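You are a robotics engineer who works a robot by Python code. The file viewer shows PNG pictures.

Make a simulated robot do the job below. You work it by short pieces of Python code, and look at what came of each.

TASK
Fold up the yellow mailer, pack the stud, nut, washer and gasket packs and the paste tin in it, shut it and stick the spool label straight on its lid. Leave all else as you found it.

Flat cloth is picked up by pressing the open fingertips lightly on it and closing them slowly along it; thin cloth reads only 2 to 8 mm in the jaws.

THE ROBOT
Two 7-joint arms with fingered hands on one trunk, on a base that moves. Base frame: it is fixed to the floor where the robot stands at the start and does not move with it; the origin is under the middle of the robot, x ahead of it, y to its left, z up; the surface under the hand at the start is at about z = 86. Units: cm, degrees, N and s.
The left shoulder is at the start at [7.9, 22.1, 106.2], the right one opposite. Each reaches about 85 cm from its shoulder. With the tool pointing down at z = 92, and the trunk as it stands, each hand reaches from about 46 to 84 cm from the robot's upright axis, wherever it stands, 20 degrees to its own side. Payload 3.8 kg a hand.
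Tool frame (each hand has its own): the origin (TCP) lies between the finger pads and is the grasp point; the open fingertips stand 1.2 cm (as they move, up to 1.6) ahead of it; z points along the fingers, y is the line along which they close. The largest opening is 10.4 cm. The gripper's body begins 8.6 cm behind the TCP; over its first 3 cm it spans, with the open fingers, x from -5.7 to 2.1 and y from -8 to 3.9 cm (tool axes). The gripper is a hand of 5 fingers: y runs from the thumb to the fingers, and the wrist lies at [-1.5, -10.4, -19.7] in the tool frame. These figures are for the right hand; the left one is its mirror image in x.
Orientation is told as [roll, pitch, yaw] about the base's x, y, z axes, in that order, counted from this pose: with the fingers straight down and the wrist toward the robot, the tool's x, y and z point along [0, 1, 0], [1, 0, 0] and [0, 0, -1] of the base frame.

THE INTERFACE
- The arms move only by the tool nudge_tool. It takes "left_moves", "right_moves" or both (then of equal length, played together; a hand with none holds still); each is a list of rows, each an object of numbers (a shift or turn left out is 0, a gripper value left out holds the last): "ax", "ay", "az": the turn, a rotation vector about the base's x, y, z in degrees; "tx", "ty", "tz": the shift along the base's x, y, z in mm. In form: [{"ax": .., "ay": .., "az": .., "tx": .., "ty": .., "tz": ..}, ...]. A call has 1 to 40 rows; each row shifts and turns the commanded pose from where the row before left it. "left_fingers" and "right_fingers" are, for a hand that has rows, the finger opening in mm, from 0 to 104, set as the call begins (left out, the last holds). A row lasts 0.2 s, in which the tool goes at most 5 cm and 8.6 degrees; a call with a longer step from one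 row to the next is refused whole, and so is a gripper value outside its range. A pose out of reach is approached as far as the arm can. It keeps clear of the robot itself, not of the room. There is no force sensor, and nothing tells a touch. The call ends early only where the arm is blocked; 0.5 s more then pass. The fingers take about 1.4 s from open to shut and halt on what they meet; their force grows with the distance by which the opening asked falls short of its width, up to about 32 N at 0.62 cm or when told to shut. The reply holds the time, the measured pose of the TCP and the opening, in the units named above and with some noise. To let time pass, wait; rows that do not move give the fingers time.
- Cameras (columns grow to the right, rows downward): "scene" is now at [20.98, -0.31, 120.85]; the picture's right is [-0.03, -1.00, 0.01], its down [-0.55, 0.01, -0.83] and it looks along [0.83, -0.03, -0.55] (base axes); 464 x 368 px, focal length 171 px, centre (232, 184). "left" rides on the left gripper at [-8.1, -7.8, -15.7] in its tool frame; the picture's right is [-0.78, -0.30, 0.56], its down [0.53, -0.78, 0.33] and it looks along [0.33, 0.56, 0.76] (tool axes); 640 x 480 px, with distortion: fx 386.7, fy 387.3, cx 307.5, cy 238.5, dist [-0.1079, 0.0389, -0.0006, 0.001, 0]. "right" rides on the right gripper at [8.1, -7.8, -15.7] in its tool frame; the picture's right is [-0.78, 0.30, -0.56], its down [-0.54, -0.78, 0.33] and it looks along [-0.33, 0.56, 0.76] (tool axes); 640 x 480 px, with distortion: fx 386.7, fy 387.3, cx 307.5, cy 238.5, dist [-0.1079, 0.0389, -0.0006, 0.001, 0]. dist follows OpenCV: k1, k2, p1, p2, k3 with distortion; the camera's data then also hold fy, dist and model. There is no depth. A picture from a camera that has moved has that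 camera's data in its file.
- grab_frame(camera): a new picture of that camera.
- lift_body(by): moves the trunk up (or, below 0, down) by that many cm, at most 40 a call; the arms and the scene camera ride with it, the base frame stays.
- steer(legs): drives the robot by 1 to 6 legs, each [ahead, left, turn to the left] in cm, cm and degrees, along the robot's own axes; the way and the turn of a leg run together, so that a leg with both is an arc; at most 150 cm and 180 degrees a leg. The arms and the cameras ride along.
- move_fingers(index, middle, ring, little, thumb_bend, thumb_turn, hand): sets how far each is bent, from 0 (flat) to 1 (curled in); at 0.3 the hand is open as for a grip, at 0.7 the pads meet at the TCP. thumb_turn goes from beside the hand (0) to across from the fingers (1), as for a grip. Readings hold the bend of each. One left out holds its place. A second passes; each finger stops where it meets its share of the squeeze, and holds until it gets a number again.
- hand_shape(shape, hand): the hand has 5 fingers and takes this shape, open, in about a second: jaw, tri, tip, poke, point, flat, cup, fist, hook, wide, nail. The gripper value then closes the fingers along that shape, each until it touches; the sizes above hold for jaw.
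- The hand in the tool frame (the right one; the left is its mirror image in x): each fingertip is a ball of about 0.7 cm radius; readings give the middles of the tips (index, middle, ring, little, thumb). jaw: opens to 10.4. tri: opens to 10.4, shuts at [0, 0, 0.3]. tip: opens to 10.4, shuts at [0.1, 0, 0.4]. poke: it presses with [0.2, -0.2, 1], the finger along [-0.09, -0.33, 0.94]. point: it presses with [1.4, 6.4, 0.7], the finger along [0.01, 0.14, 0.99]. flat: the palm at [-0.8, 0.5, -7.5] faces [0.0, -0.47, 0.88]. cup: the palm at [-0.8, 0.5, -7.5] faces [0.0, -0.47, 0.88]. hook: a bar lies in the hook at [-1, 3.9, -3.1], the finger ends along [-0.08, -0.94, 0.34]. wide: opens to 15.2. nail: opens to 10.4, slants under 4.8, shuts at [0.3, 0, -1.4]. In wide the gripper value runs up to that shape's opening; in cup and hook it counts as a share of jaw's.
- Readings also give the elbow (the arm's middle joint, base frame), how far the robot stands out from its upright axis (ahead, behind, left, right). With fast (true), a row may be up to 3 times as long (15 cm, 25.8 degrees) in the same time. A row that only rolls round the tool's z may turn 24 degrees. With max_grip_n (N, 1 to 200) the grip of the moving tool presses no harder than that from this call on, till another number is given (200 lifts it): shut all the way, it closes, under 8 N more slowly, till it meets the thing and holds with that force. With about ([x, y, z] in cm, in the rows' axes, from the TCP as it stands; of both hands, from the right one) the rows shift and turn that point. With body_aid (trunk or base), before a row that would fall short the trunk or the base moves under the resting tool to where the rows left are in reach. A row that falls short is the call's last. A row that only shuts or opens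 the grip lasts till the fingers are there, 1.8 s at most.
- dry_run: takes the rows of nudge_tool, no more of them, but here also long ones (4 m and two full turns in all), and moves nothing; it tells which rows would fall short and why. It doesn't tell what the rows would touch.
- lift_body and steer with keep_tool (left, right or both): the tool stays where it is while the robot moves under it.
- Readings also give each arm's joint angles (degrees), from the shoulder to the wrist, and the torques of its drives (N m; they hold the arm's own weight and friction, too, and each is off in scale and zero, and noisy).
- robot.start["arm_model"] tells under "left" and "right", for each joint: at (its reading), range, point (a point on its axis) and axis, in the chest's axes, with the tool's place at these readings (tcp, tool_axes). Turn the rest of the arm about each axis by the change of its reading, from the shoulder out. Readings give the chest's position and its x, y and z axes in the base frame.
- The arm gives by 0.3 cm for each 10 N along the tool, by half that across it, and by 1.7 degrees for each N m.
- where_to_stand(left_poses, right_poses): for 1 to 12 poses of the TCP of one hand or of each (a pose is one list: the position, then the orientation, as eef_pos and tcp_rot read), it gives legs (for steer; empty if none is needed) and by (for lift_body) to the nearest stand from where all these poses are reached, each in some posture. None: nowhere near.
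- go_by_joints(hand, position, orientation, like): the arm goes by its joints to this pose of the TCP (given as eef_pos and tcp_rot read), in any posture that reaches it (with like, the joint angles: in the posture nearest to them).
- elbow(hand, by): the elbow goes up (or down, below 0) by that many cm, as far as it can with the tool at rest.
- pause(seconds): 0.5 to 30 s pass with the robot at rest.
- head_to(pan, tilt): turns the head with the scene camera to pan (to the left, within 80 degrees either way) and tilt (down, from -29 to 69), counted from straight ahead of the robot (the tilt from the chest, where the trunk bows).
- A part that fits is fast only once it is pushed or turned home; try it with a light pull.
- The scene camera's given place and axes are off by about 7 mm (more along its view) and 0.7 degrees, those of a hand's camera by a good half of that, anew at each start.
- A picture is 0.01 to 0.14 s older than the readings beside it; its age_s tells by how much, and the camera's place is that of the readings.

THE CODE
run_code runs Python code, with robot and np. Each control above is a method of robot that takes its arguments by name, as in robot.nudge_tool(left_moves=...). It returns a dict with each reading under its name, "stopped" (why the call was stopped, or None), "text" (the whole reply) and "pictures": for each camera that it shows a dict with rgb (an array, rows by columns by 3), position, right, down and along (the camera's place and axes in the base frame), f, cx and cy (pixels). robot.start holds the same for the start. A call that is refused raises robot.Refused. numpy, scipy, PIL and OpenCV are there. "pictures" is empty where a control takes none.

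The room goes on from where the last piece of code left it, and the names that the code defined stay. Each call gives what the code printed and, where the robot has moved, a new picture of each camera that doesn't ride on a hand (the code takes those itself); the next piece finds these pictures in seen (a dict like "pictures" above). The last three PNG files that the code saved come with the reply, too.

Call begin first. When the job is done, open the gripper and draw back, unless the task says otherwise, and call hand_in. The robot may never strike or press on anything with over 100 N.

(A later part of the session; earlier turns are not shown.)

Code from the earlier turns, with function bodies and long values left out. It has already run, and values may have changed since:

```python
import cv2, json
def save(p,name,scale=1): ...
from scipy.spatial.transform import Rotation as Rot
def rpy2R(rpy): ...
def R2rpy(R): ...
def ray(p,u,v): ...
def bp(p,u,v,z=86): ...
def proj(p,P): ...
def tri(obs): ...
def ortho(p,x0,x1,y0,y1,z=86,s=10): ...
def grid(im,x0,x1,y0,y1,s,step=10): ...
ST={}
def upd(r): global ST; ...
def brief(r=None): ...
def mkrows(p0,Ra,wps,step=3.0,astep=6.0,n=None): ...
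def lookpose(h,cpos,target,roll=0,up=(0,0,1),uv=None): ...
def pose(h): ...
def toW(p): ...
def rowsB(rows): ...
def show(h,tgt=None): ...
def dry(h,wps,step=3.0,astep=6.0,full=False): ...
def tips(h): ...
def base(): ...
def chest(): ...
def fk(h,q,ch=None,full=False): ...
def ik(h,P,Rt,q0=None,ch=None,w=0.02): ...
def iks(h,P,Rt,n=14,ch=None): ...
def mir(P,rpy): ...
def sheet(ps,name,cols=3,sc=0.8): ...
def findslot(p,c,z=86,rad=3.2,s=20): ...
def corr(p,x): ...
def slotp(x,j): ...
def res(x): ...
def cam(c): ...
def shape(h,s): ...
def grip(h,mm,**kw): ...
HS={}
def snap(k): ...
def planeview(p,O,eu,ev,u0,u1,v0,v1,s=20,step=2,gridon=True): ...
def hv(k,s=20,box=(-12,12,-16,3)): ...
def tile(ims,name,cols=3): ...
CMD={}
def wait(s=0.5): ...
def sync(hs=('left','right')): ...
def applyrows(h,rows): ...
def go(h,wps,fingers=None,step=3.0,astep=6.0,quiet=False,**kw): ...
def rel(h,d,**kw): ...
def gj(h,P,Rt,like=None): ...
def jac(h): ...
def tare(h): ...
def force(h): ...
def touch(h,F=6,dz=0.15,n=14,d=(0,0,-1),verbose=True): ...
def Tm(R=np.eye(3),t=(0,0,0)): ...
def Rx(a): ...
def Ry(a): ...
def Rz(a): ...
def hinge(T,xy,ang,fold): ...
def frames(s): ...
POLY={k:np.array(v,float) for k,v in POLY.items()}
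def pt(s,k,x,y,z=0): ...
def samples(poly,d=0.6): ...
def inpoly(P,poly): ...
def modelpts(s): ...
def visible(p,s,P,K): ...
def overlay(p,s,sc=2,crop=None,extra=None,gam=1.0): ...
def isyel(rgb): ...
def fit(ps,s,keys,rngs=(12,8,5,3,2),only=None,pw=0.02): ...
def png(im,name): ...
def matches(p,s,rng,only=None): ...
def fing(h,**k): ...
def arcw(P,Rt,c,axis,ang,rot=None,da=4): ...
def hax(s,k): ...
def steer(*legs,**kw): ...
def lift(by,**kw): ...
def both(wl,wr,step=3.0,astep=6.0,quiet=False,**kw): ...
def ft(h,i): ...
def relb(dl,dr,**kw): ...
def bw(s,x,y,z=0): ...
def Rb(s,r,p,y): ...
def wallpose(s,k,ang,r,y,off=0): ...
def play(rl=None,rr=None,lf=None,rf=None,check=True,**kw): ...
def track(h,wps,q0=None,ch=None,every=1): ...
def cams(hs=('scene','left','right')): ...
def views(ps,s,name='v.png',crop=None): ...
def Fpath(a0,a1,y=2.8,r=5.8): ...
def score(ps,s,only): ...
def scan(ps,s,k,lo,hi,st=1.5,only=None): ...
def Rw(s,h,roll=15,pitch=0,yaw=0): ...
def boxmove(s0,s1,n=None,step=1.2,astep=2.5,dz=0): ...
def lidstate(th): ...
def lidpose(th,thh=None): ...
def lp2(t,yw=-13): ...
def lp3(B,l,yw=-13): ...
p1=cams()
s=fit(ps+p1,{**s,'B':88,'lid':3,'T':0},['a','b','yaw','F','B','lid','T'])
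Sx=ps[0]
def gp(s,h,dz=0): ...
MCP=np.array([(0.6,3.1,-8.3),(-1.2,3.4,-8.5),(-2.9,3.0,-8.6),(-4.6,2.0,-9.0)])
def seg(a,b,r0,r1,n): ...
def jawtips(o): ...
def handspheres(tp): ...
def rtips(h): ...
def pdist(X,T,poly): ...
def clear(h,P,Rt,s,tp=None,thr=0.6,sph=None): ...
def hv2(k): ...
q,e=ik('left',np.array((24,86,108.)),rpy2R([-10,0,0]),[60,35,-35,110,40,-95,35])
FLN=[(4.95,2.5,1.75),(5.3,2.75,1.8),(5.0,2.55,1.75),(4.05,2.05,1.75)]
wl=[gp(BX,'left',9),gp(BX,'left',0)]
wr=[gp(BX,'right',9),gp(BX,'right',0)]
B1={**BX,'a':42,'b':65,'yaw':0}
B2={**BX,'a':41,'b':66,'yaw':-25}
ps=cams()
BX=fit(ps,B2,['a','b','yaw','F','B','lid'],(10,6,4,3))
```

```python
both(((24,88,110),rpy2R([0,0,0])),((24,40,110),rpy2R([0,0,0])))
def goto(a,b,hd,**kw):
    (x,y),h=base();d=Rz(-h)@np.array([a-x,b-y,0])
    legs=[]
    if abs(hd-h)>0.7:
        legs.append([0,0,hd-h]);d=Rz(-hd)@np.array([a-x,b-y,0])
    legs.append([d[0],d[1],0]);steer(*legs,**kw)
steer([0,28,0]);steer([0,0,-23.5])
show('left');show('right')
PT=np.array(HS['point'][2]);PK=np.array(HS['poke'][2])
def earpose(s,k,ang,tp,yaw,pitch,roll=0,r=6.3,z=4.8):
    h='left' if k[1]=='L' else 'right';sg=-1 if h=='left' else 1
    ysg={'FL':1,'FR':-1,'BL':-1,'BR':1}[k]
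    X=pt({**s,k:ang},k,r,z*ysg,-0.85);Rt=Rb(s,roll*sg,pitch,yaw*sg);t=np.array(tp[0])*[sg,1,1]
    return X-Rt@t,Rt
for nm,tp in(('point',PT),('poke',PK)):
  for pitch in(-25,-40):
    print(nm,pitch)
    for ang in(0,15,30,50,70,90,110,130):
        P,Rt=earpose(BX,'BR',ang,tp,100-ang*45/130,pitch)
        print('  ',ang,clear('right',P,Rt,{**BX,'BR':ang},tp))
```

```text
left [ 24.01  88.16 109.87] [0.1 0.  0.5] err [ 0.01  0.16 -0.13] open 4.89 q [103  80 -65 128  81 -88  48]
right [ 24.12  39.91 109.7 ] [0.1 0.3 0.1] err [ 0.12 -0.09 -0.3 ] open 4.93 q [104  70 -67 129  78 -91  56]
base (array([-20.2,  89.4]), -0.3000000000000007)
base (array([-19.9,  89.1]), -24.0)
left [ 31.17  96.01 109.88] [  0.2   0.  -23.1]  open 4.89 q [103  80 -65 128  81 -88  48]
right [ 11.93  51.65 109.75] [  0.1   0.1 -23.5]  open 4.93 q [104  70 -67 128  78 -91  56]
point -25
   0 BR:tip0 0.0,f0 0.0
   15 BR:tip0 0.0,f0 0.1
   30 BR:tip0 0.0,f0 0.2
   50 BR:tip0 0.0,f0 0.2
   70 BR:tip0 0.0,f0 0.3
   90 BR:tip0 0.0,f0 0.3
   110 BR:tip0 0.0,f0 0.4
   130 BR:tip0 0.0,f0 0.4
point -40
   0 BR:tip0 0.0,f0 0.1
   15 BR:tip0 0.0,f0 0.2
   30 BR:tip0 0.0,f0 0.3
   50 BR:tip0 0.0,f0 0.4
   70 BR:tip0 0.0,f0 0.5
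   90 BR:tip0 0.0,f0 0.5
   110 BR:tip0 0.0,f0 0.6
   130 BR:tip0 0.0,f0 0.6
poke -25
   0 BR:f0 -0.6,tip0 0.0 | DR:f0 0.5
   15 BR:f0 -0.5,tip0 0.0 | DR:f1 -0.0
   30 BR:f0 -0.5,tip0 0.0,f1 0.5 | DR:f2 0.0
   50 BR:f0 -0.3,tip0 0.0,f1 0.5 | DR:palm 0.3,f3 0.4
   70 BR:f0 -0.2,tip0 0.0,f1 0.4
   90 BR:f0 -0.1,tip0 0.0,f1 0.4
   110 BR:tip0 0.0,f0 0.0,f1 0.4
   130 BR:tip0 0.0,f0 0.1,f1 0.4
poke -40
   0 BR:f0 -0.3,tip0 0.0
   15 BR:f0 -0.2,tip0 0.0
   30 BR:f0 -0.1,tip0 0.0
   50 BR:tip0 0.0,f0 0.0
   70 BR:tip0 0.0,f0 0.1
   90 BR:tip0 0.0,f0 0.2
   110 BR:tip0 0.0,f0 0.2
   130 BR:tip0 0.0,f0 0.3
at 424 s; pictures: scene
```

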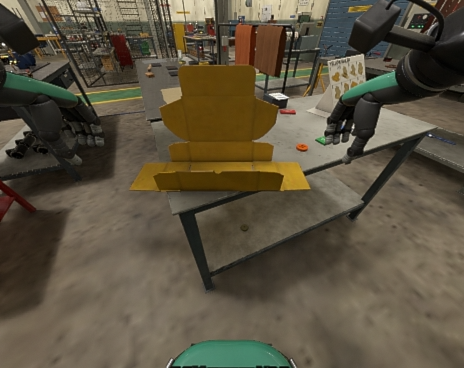

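```python
relb((-4,6,0),(-8,-3,0))
steer([17,3.5,0])
ps=cams();BX=fit(ps,BX,['a','b','yaw','F','B','lid'],(10,6,4,3))
def holdpose(s,h,x=0,y=4.5,yaw=70,z=88.0):
    sg=1 if h=='left' else -1;P=bw(s,x,y*sg);P[2]=z;return P,Rb(s,0,0,-yaw*sg)
Ph,Rh=holdpose(BX,'left',-0.5,4.5,75);print('hold',clear('left',Ph-[0,0,0.8],Rh,BX,jawtips(60)))
print(dry('left',[(Ph+[0,0,14],Rh),(Ph,Rh)]))
def earpath(s,k,a0,a1,tp=PT,da=7):
    if k[0]=='B': return [earpose(s,k,a,tp,95-max(a,0)*45/130,-25) for a in np.linspace(a0,a1,int(abs(a1-a0)/da)+2)]
    return [earpose(s,k,a,tp,15+max(a,0)*65/130,-15) for a in np.linspace(a0,a1,int(abs(a1-a0)/da)+2)]
for a in(-12,0,30,60,90,130):
    print(a,'|',clear('right',*earpath(BX,'BR',a,a)[0],{**BX,'BR':max(a,0)},PT),'||',clear('right',*earpath(BX,'FR',a,a)[0],{**BX,'BR':93,'FR':max(a,0)},PT))
show('right')
track('right',earpath(BX,'BR',-12,130,da=25))
track('right',earpath(BX,'FR',-12,130,da=25))
```

```text
left [ 27.07 101.9  109.8 ] [  0.2   0.  -23.1] err [-0.1  -0.12 -0.08] open 4.89 q [103  97 -62 137  89 -85  42]
right [  4.15  48.54 109.93] [  0.1   0.2 -23.5] err [ 0.22 -0.11  0.18] open 4.93 q [104  89 -63 137  87 -87  48]
base (array([-2.6, 85.3]), -24.1)
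fit {'a': 39.99, 'b': 66.43, 'yaw': -24.25, 'F': 89.03, 'B': 81.3, 'lid': 8.5} n 1045 med 0.49
hold floor:tip0 -0.1,tip1 -0.1,tip4 -0.0,tip2 0.2 | table:tip0 0.1,tip1 0.1,tip4 0.2,tip2 0.5
every row is in reach
-12 |  || 
0 | BR:f0 -0.0,tip0 0.0 || FR:tip0 0.0,f0 0.1
30 | BR:tip0 0.0,f0 0.1 || FR:tip0 0.0,f0 0.2
60 | BR:tip0 0.0,f0 0.2 || FR:tip0 0.0,f0 0.2
90 | BR:tip0 0.0,f0 0.3 || FR:tip0 0.0,f0 0.2
130 | BR:tip0 0.0,f0 0.4 || FR:tip0 0.0,f0 0.2
right [ 21.11  45.07 109.82] [  0.1   0.  -23.3]  open 4.93 q [104  89 -63 137  87 -87  48]
[42.2 39.1 87.8] [ -0. -25.  71.] [  81   24  -55   12  118 -101 -107] e 0.26 elb [ 14.  44. 108.]
[39.3 39.9 88.2] [  0. -25.  67.] [ 64  39 -41  49 116 -92 -91] e 0.00 elb [  5.  39. 103.]
[36.5 41.7 88.5] [  0. -25.  59.] [ 46  47 -27  73 114 -82 -78] e 0.00 elb [ -2.  38. 100.]
[34.5 44.4 88.8] [  0. -25.  50.] [ 30  49 -15  91 108 -73 -66] e 0.00 elb [-7. 39. 97.]
[33.7 47.4 89. ] [ -0. -25.  42.] [ 19  49  -7 105 100 -64 -55] e 0.00 elb [-10.  41.  96.]
[34.  50.3 89. ] [ -0. -25.  34.] [ 13  49  -7 115  89 -54 -41] e 0.00 elb [-12.  41.  96.]
[35.2 52.8 88.9] [ -0. -25.  26.] [ 13  53 -14 122  75 -43 -23] e 0.00 elb [-13.  41.  97.]
[16.5 53.5 89.1] [  0. -15.  -9.] [ 120  116 -141  143   45  -30   26] e 9.17 elb [-27.  42. 108.]
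[18.8 51.5 89.2] [  0. -15.  -3.] [ 103  107 -121  143   48  -26   30] e 5.88 elb [-25.  40. 113.]
[21.7 49.8 89.2] [  0. -15.   8.] [ 64 104 -80 143  55 -19  26] e 1.26 elb [-22.  38. 118.]
[24.9 49.3 89.3] [ -0. -15.  20.] [ 48  99 -61 136  88 -19 -10] e 0.00 elb [-19.  37. 117.]
[27.8 50.  89.3] [ -0. -15.  32.] [ 30  88 -37 126 106 -31 -35] e 0.00 elb [-16.  35. 113.]
[30.  51.5 89.3] [  0. -15.  44.] [ 21  65 -19 118  99 -56 -43] e 0.00 elb [-13.  37. 102.]
[31.3 53.5 89.3] [  0. -15.  56.] [ 33  58 -27 111 102 -66 -51] e 0.00 elb [ -8.  38. 100.]
at 429 s; pictures: scene
```

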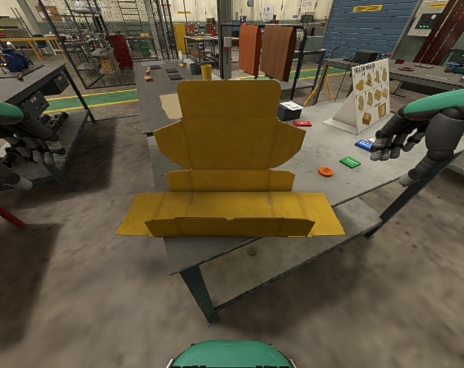

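```python
def earpath(s,k,a0,a1,tp=PT,da=7):
    if k[0]=='B': return [earpose(s,k,a,tp,88-max(a,0)*36/130,-25,r=6.5) for a in np.linspace(a0,a1,int(abs(a1-a0)/da)+2)]
    return [earpose(s,k,a,tp,70+max(a,0)*15/130,-15,r=6.5) for a in np.linspace(a0,a1,int(abs(a1-a0)/da)+2)]
for a in(-12,0,30,60,90,130):
    print(a,'|',clear('right',*earpath(BX,'BR',a,a)[0],{**BX,'BR':max(a,0)},PT),'||',clear('right',*earpath(BX,'FR',a,a)[0],{**BX,'BR':93,'FR':max(a,0)},PT))
lift(-4)
def pathclear(h,wps,s,tp=None,thr=0.5,ign=()):
    sph=handspheres(rtips(h) if tp is None else tp);P,Rt=CMD[h]
    for i,r in enumerate(mkrows(P,Rt,wps,1.5,5)):
        P=P+np.array([r['tx'],r['ty'],r['tz']])/10;Rt=Rot.from_rotvec([r['ax'],r['ay'],r['az']],degrees=True).as_matrix()@Rt
        c=[x for x in clear(h,P,Rt,s,thr=thr,sph=sph).split(' | ') if x and x.split(':')[0] not in ign]
        if c: print('  row',i,P.round(1),c); return False
    return True
def hold(h,s,x=-0.5,y=4.5,yaw=75,F=9,op=60):
    Ph,Rh=holdpose(s,h,x,y,yaw);w=[(Ph+[0,0,15],Rh),(Ph,Rh)]
    assert pathclear(h,w,s,jawtips(op),0.3,('floor','table'))
    go(h,w,fingers=op,quiet=True);touch(h,F,0.25,verbose=False);print('hold',h,CMD[h][0].round(2),tips(h)[:,2].round(2),force(h).round(1))
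hold('left',BX)
shape('right','point');PT=rtips('right');print(PT)
P0,R0_=earpath(BX,'BR',-14,-14)[0];out=bw(BX,0,-1)-bw(BX,0,0)
w=[(P0+8*out+[0,0,8],R0_),(P0+5*out+[0,0,1],R0_),(P0,R0_)]
print(pathclear('right',w,BX),dry('right',w),dry('right',w[2:]+earpath(BX,'BR',-14,130,da=12)))
```

```text
-12 |  || 
0 | BR:f0 -0.1,tip0 0.0 || FR:f0 -0.1,tip0 0.0
30 | BR:tip0 0.0,f0 0.1 || FR:tip0 0.0,f0 0.1
60 | BR:tip0 0.0,f0 0.2 || FR:tip0 0.0,f0 0.1
90 | BR:tip0 0.0,f0 0.3 || FR:tip0 0.0,f0 0.2
130 | BR:tip0 0.0,f0 0.4 || FR:tip0 0.0,f0 0.2
chest [ -0.6  84.5 111.2] [-18.6, 27.0]
hold left [41.38 70.74 86.75] [87.11 87.09 87.46 88.74 87.18] [ 0.4 -2.9 14.6]
[[ 1.35  6.6  -0.15]
 [-1.03 -0.76 -5.2 ]
 [-2.46 -0.95 -5.82]
 [-3.74 -1.03 -6.09]
 [ 1.89  3.4  -2.81]]
True every row is in reach every row is in reach
at 439 s; pictures: scene
```

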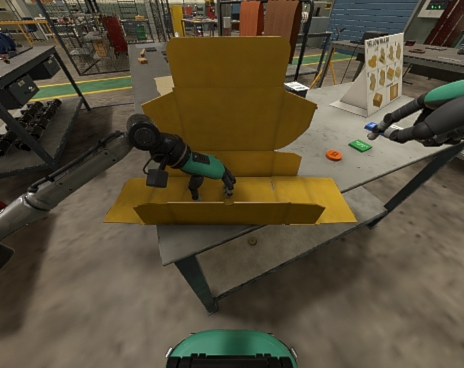

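```python
def earpath(s,k,a0,a1,tp=None,da=7):
    tp=rtips('left' if k[1]=='L' else 'right') if tp is None else tp
    if k[0]=='B': return [earpose(s,k,a,tp,88-max(a,0)*36/130,-25,r=6.5) for a in np.linspace(a0,a1,int(abs(a1-a0)/da)+2)]
    return [earpose(s,k,a,tp,70+max(a,0)*15/130,-15,r=6.5) for a in np.linspace(a0,a1,int(abs(a1-a0)/da)+2)]
go('right',w)
ps=cams();BX=fit(ps,BX,['a','b','yaw','F','B','lid'],(6,4,3));views(ps,BX,'a.png')
go('right',earpath({**BX,'B':85},'BR',-14,124)[1:])
ps=cams();s=scan(ps,BX,'BR',95,140);s=fit(ps,s,['B','lid','BR'],(6,4,3));views(ps,s,'b.png')
```

```text
right [41.79 39.48 87.6 ] [  0.1 -25.   63.6] err [ 0.16  0.47 -0.12] open 0.0 q [ 75  44 -55  53 128 -86 -87]
fit {'a': 40.04, 'b': 66.41, 'yaw': -23.97, 'F': 88.56, 'B': 82.68, 'lid': 5.82} n 842 med 0.48
right [34.87 52.52 88.86] [ -0.  -25.2  29.9] err [0.26 0.01 0.13] open 9.59 q [ 56  79 -58 124 100 -24 -26]
scan BR [(126.5, 50), (129.5, 42), (119.0, 32)] med 22
fit {'B': 82.92, 'lid': 7.28, 'BR': 126.26} n 776 med 0.5
at 449 s; pictures: scene, a.png, b.png
```

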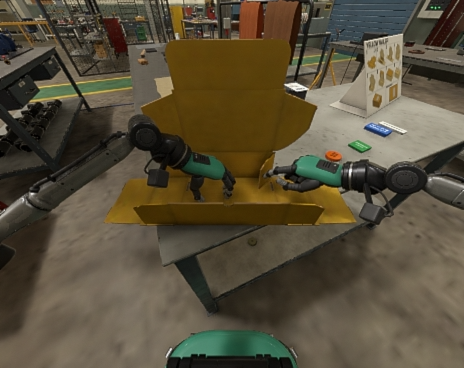

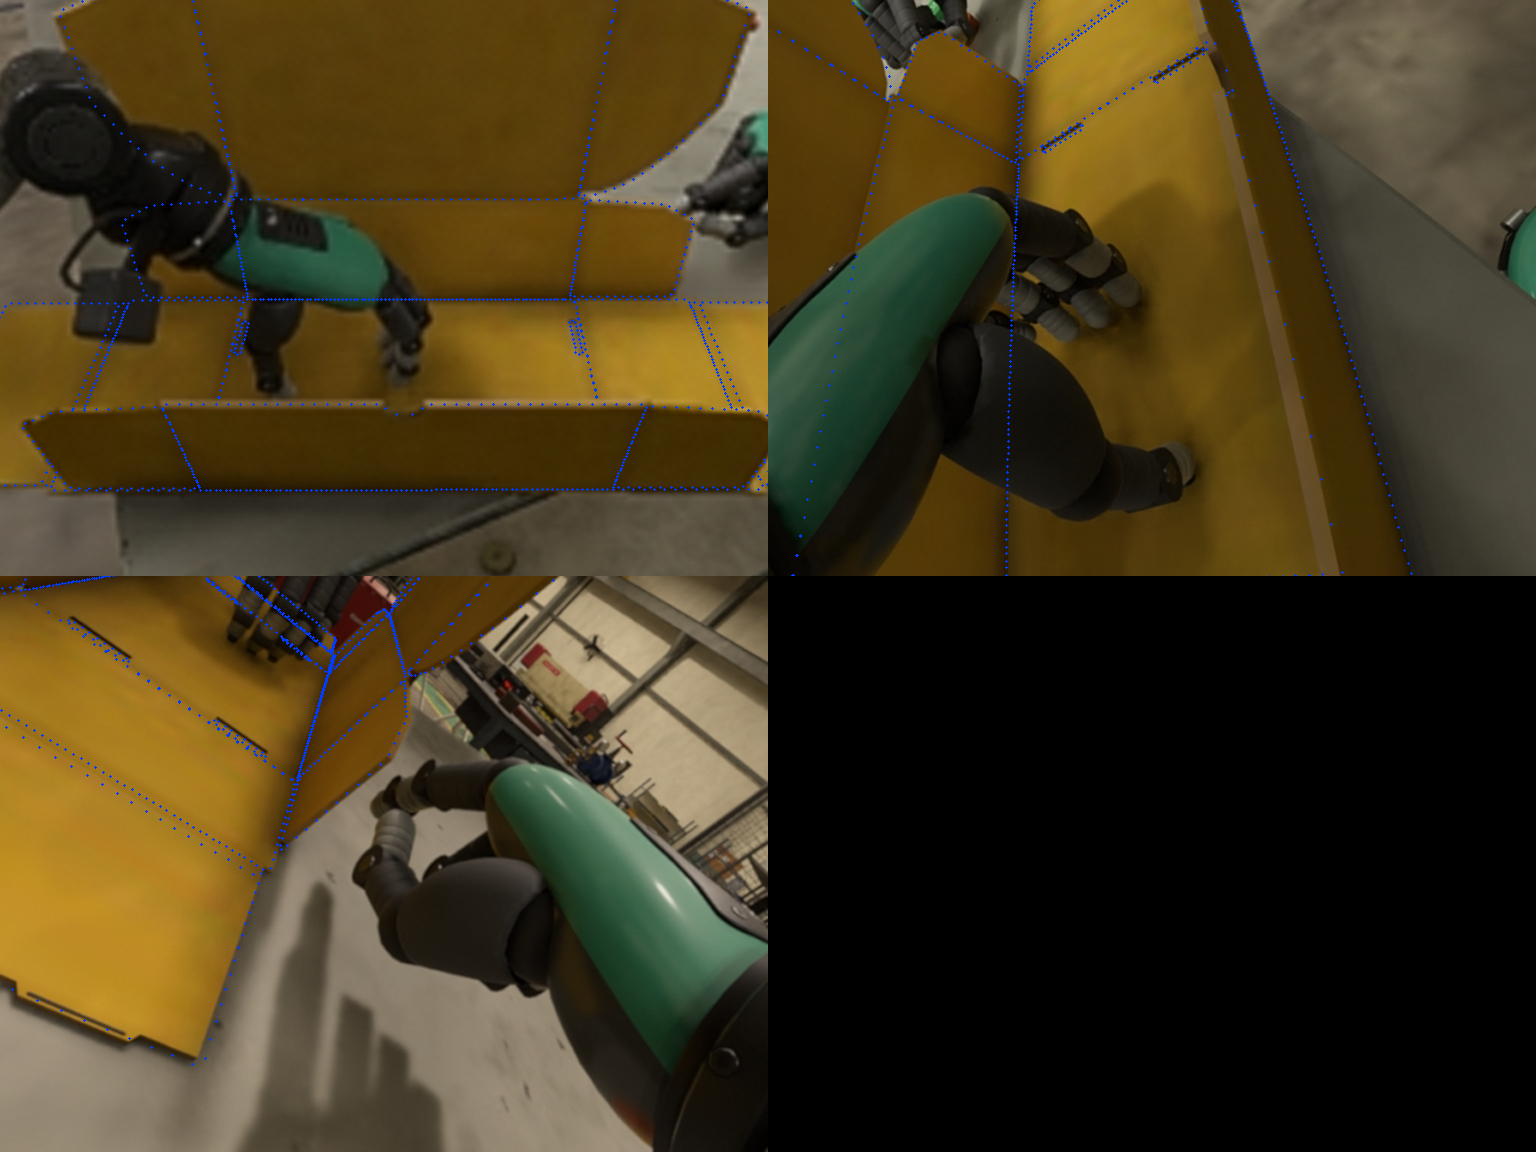

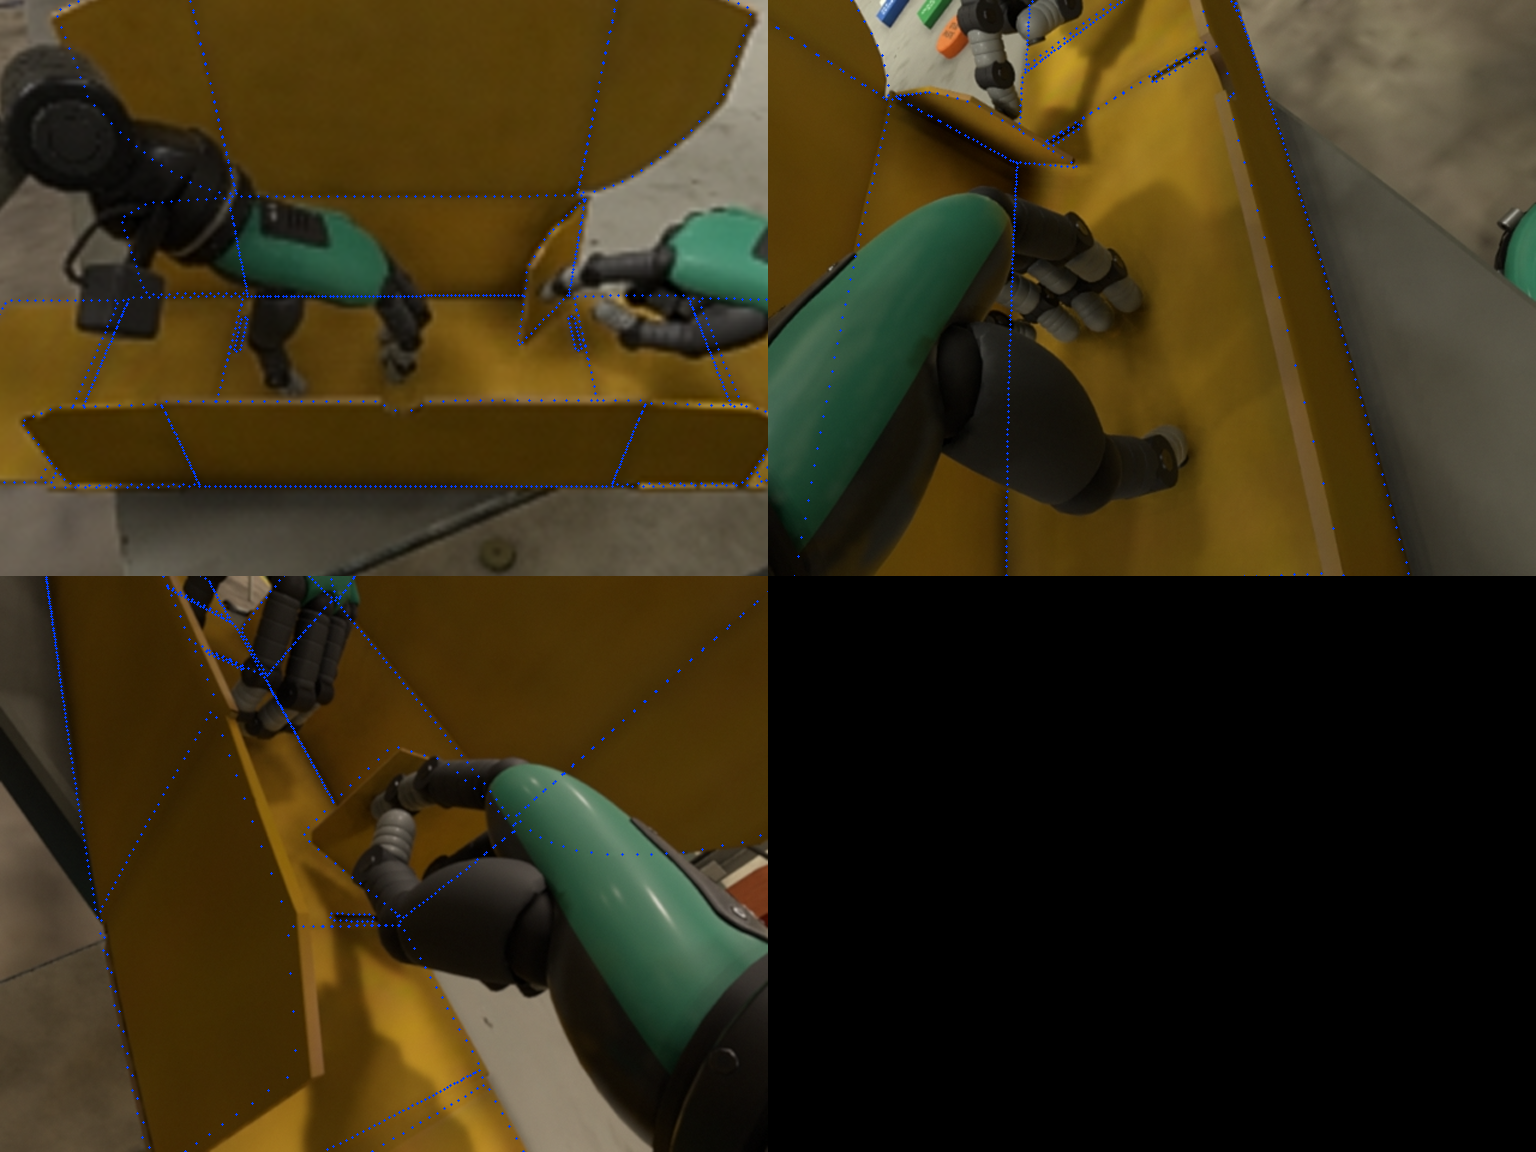

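```python
go('right',earpath({**BX,'B':85},'BR',124,60)[1:]);wait(1.5)
ps=cams();s=scan(ps,s,'BR',60,120);s=fit(ps,s,['B','lid','BR'],(6,4,3));views(ps,s,'b.png')
```

```text
right [33.99 44.95 88.65] [  0.2 -25.1  47.4] err [ 0.13  0.05 -0.07] open 0.02 q [ 56  75 -53 101 135 -52 -71]
scan BR [(82.5, 67), (87.0, 63), (99.0, 52)] med 47
fit {'B': 81.36, 'lid': 8.87, 'BR': 83.76} n 906 med 0.75
at 453 s; pictures: scene, b.png
```

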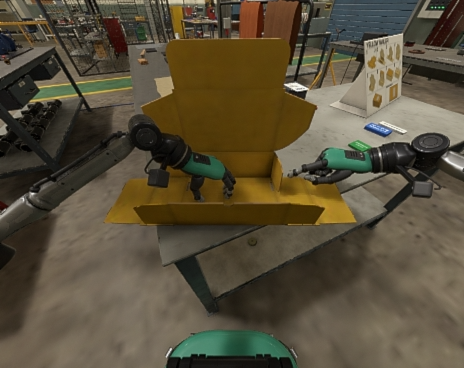

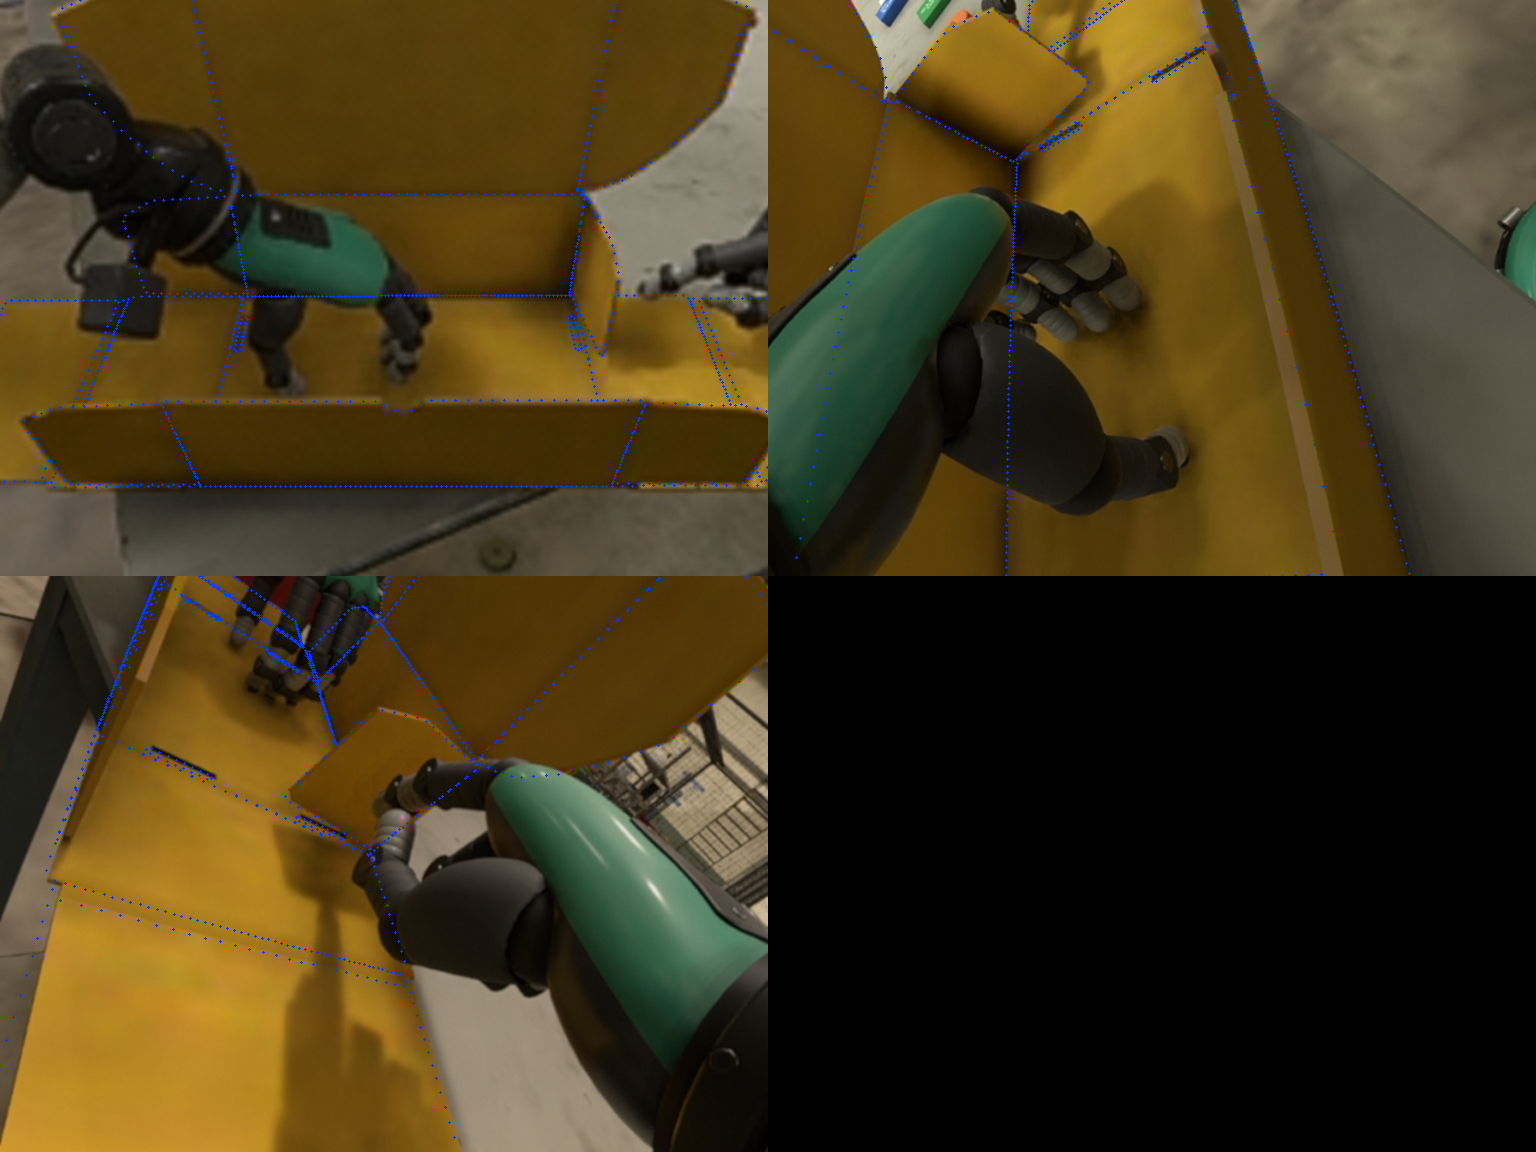

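```python
BX=s
print(clear('right',*earpath(BX,'BR',137,137)[0],{**BX,'BR':137}))
go('right',earpath({**BX,'B':85},'BR',60,135)[1:],quiet=True);wait(1)
ps=cams();s=scan(ps,BX,'BR',115,150)
go('right',earpath({**BX,'B':85},'BR',135,60)[1:],quiet=True);wait(2)
ps=cams();s=scan(ps,s,'BR',70,120);s=fit(ps,s,['B','lid','BR'],(6,4,3));views(ps,s,'b.png')
```

```text
BR:tip0 0.0,f0 0.4
scan BR [(136.0, 53), (148.0, 44), (124.0, 26)] med 38
scan BR [(104.5, 62), (97.0, 53), (88.0, 52)] med 46
fit {'B': 80.36, 'lid': 5.15, 'BR': 104.7} n 934 med 0.7
at 462 s; pictures: scene, b.png
```

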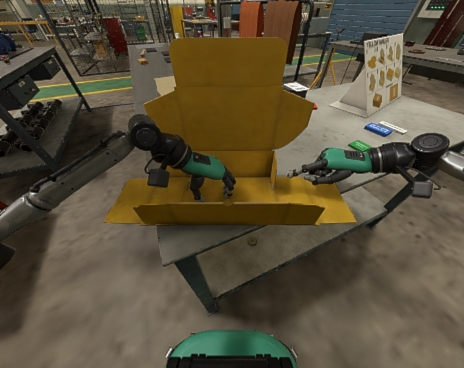

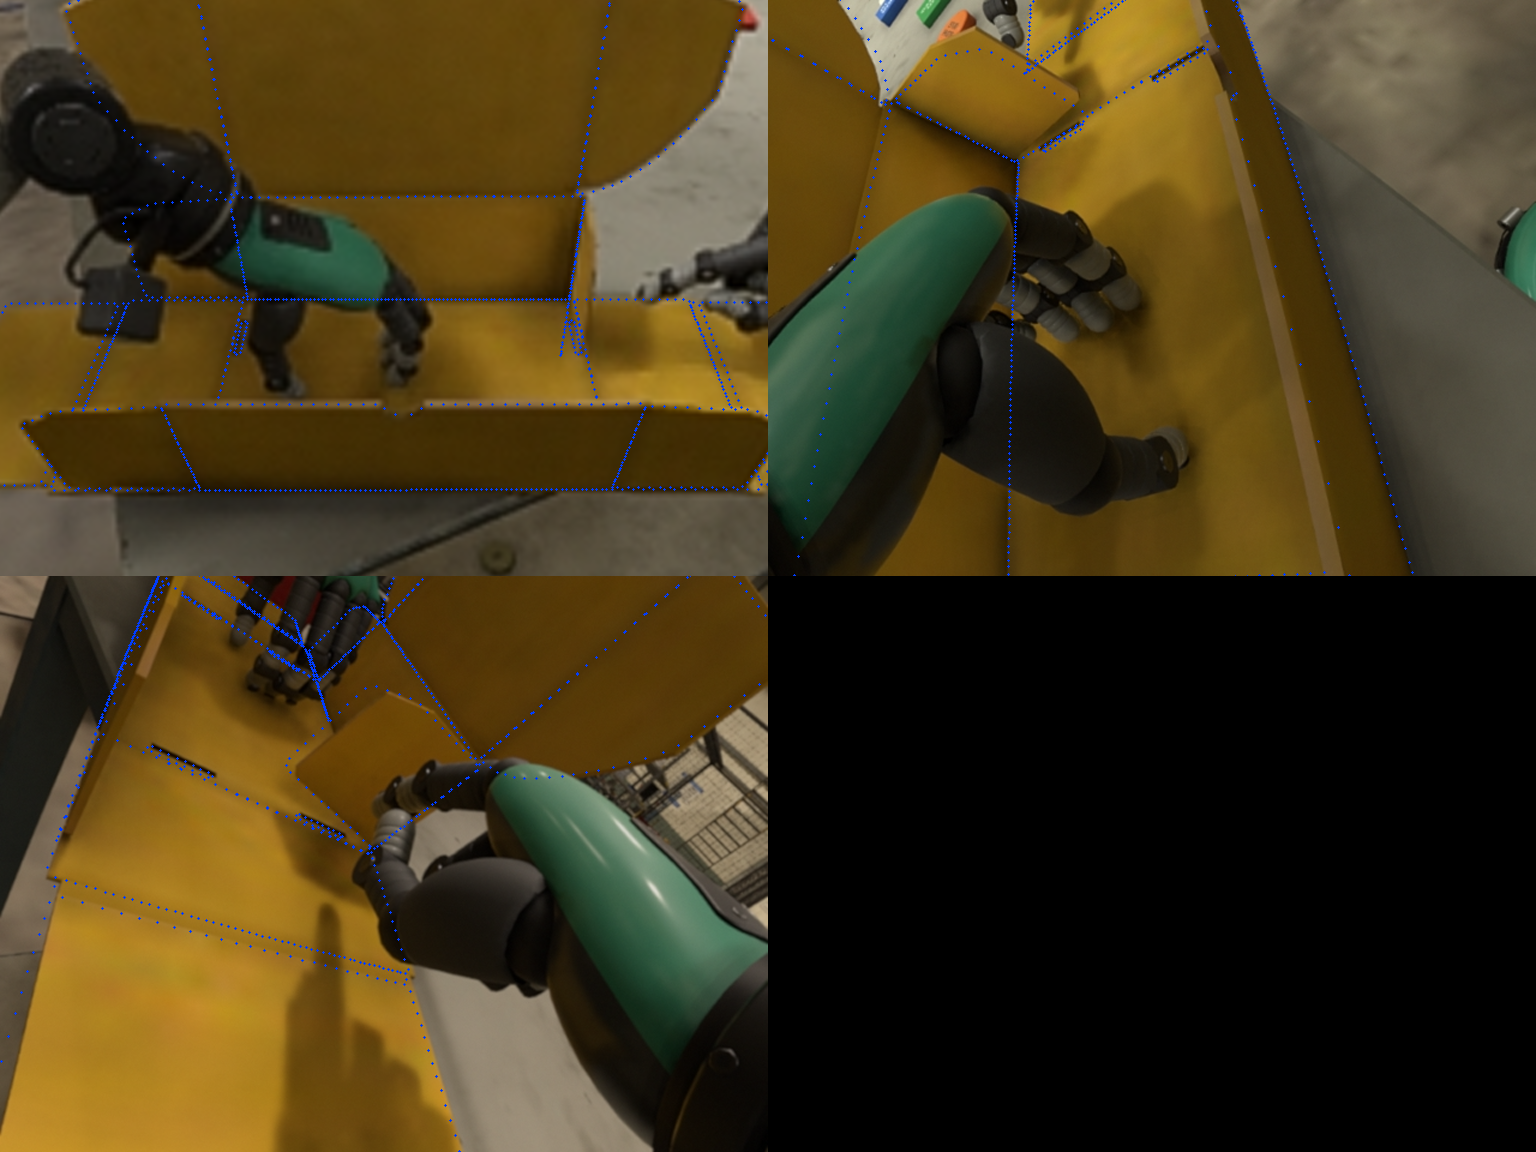

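```python
for B_,l_ in((77,8),(80,3),(74,12)):
    s=fit(ps,{**BX,'B':B_,'lid':l_,'BR':95},['a','b','yaw','F','B','lid','BR'],(6,4,3))
s=fit(ps,{**BX,'B':77,'lid':8,'BR':95},['a','b','yaw','F','B','lid','BR'],(6,4,3))
wait(10);ps2=cams();s2=fit(ps2,s,['B','lid','BR'],(6,4,3))
views(ps2,s2,'b.png')
```

```text
fit {'a': 40.07, 'b': 66.32, 'yaw': -23.79, 'F': 86.63, 'B': 77.69, 'lid': 9.06, 'BR': 94.11} n 965 med 0.51
fit {'a': 40.07, 'b': 66.32, 'yaw': -23.79, 'F': 86.63, 'B': 77.97, 'lid': 8.41, 'BR': 94.49} n 968 med 0.51
fit {'a': 40.07, 'b': 66.32, 'yaw': -23.78, 'F': 86.62, 'B': 77.22, 'lid': 9.9, 'BR': 94.9} n 964 med 0.51
fit {'a': 40.07, 'b': 66.32, 'yaw': -23.79, 'F': 86.63, 'B': 77.69, 'lid': 9.06, 'BR': 94.11} n 965 med 0.51
fit {'B': 77.88, 'lid': 8.69, 'BR': 94.26} n 950 med 0.5
at 472 s; pictures: scene, b.png
```

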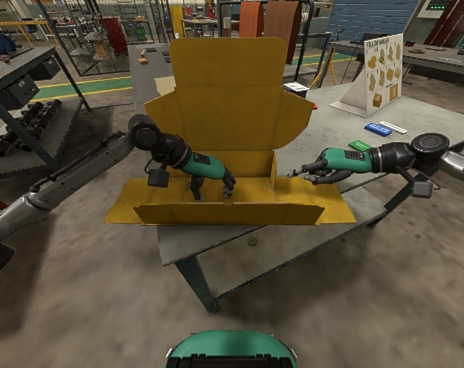

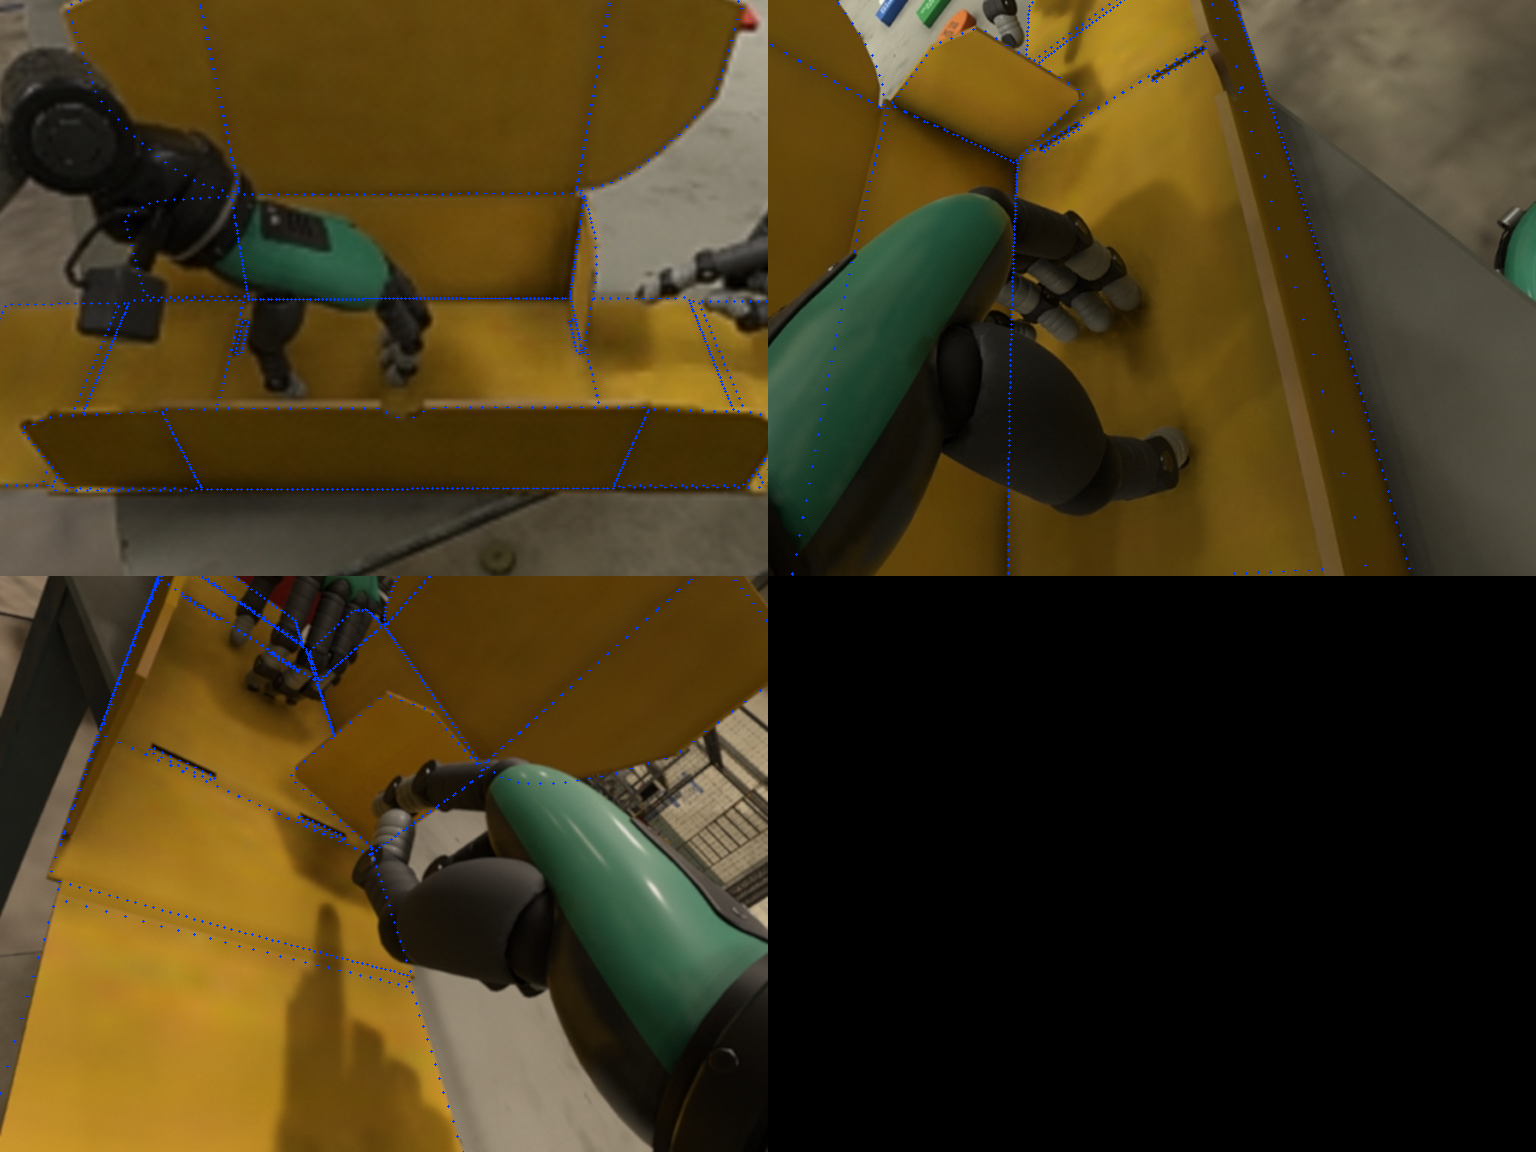

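```python
BX={**s2,'F':90}
out=bw(BX,0,-1)-bw(BX,0,0)
P0,R0_=earpath(BX,'FR',-14,-14)[0]
w=[(CMD['right'][0]+6*out+[0,0,7],None),(P0+4*out+[0,0,8],R0_),(P0+4*out,R0_),(P0,R0_)]
print(pathclear('right',w,BX),dry('right',w+earpath(BX,'FR',-14,135,da=18),step=4.5,astep=8))
for a in(100,120,135): print(clear('right',*earpath(BX,'FR',a,a)[0],{**BX,'FR':a}))
go('right',w)
go('right',earpath(BX,'FR',-14,134)[1:]);wait(0.5)
ps=cams();s=scan(ps,BX,'FR',115,150);views(ps,s,'a.png')
go('right',earpath(BX,'FR',134,60)[1:],quiet=True);wait(1)
ps=cams();s=fit(ps,{**BX,'FR':93},['F','FR'],(8,6,4,3));views(ps,s,'b.png')
```

```text
True every row is in reach
FR:tip0 0.0,f0 0.2
FR:tip0 0.0,f0 0.2
FR:tip0 0.0,f0 0.2
right [19.8  48.33 89.29] [ -0.1 -14.8  46.2] err [ 0.21 -0.02  0.03] open 0.0 q [ 59 107 -63 131 142 -43 -74]
right [32.31 53.62 89.31] [ -0.2 -15.2  61.9] err [ 0.13 -0.13  0.05] open 9.61 q [ 64  68 -56 111 119 -61 -57]
scan FR [(133.0, 57), (122.5, 30)] med 31
fit {'F': 86.17, 'FR': 91.3} n 897 med 0.73
at 484 s; pictures: scene, a.png, b.png
```

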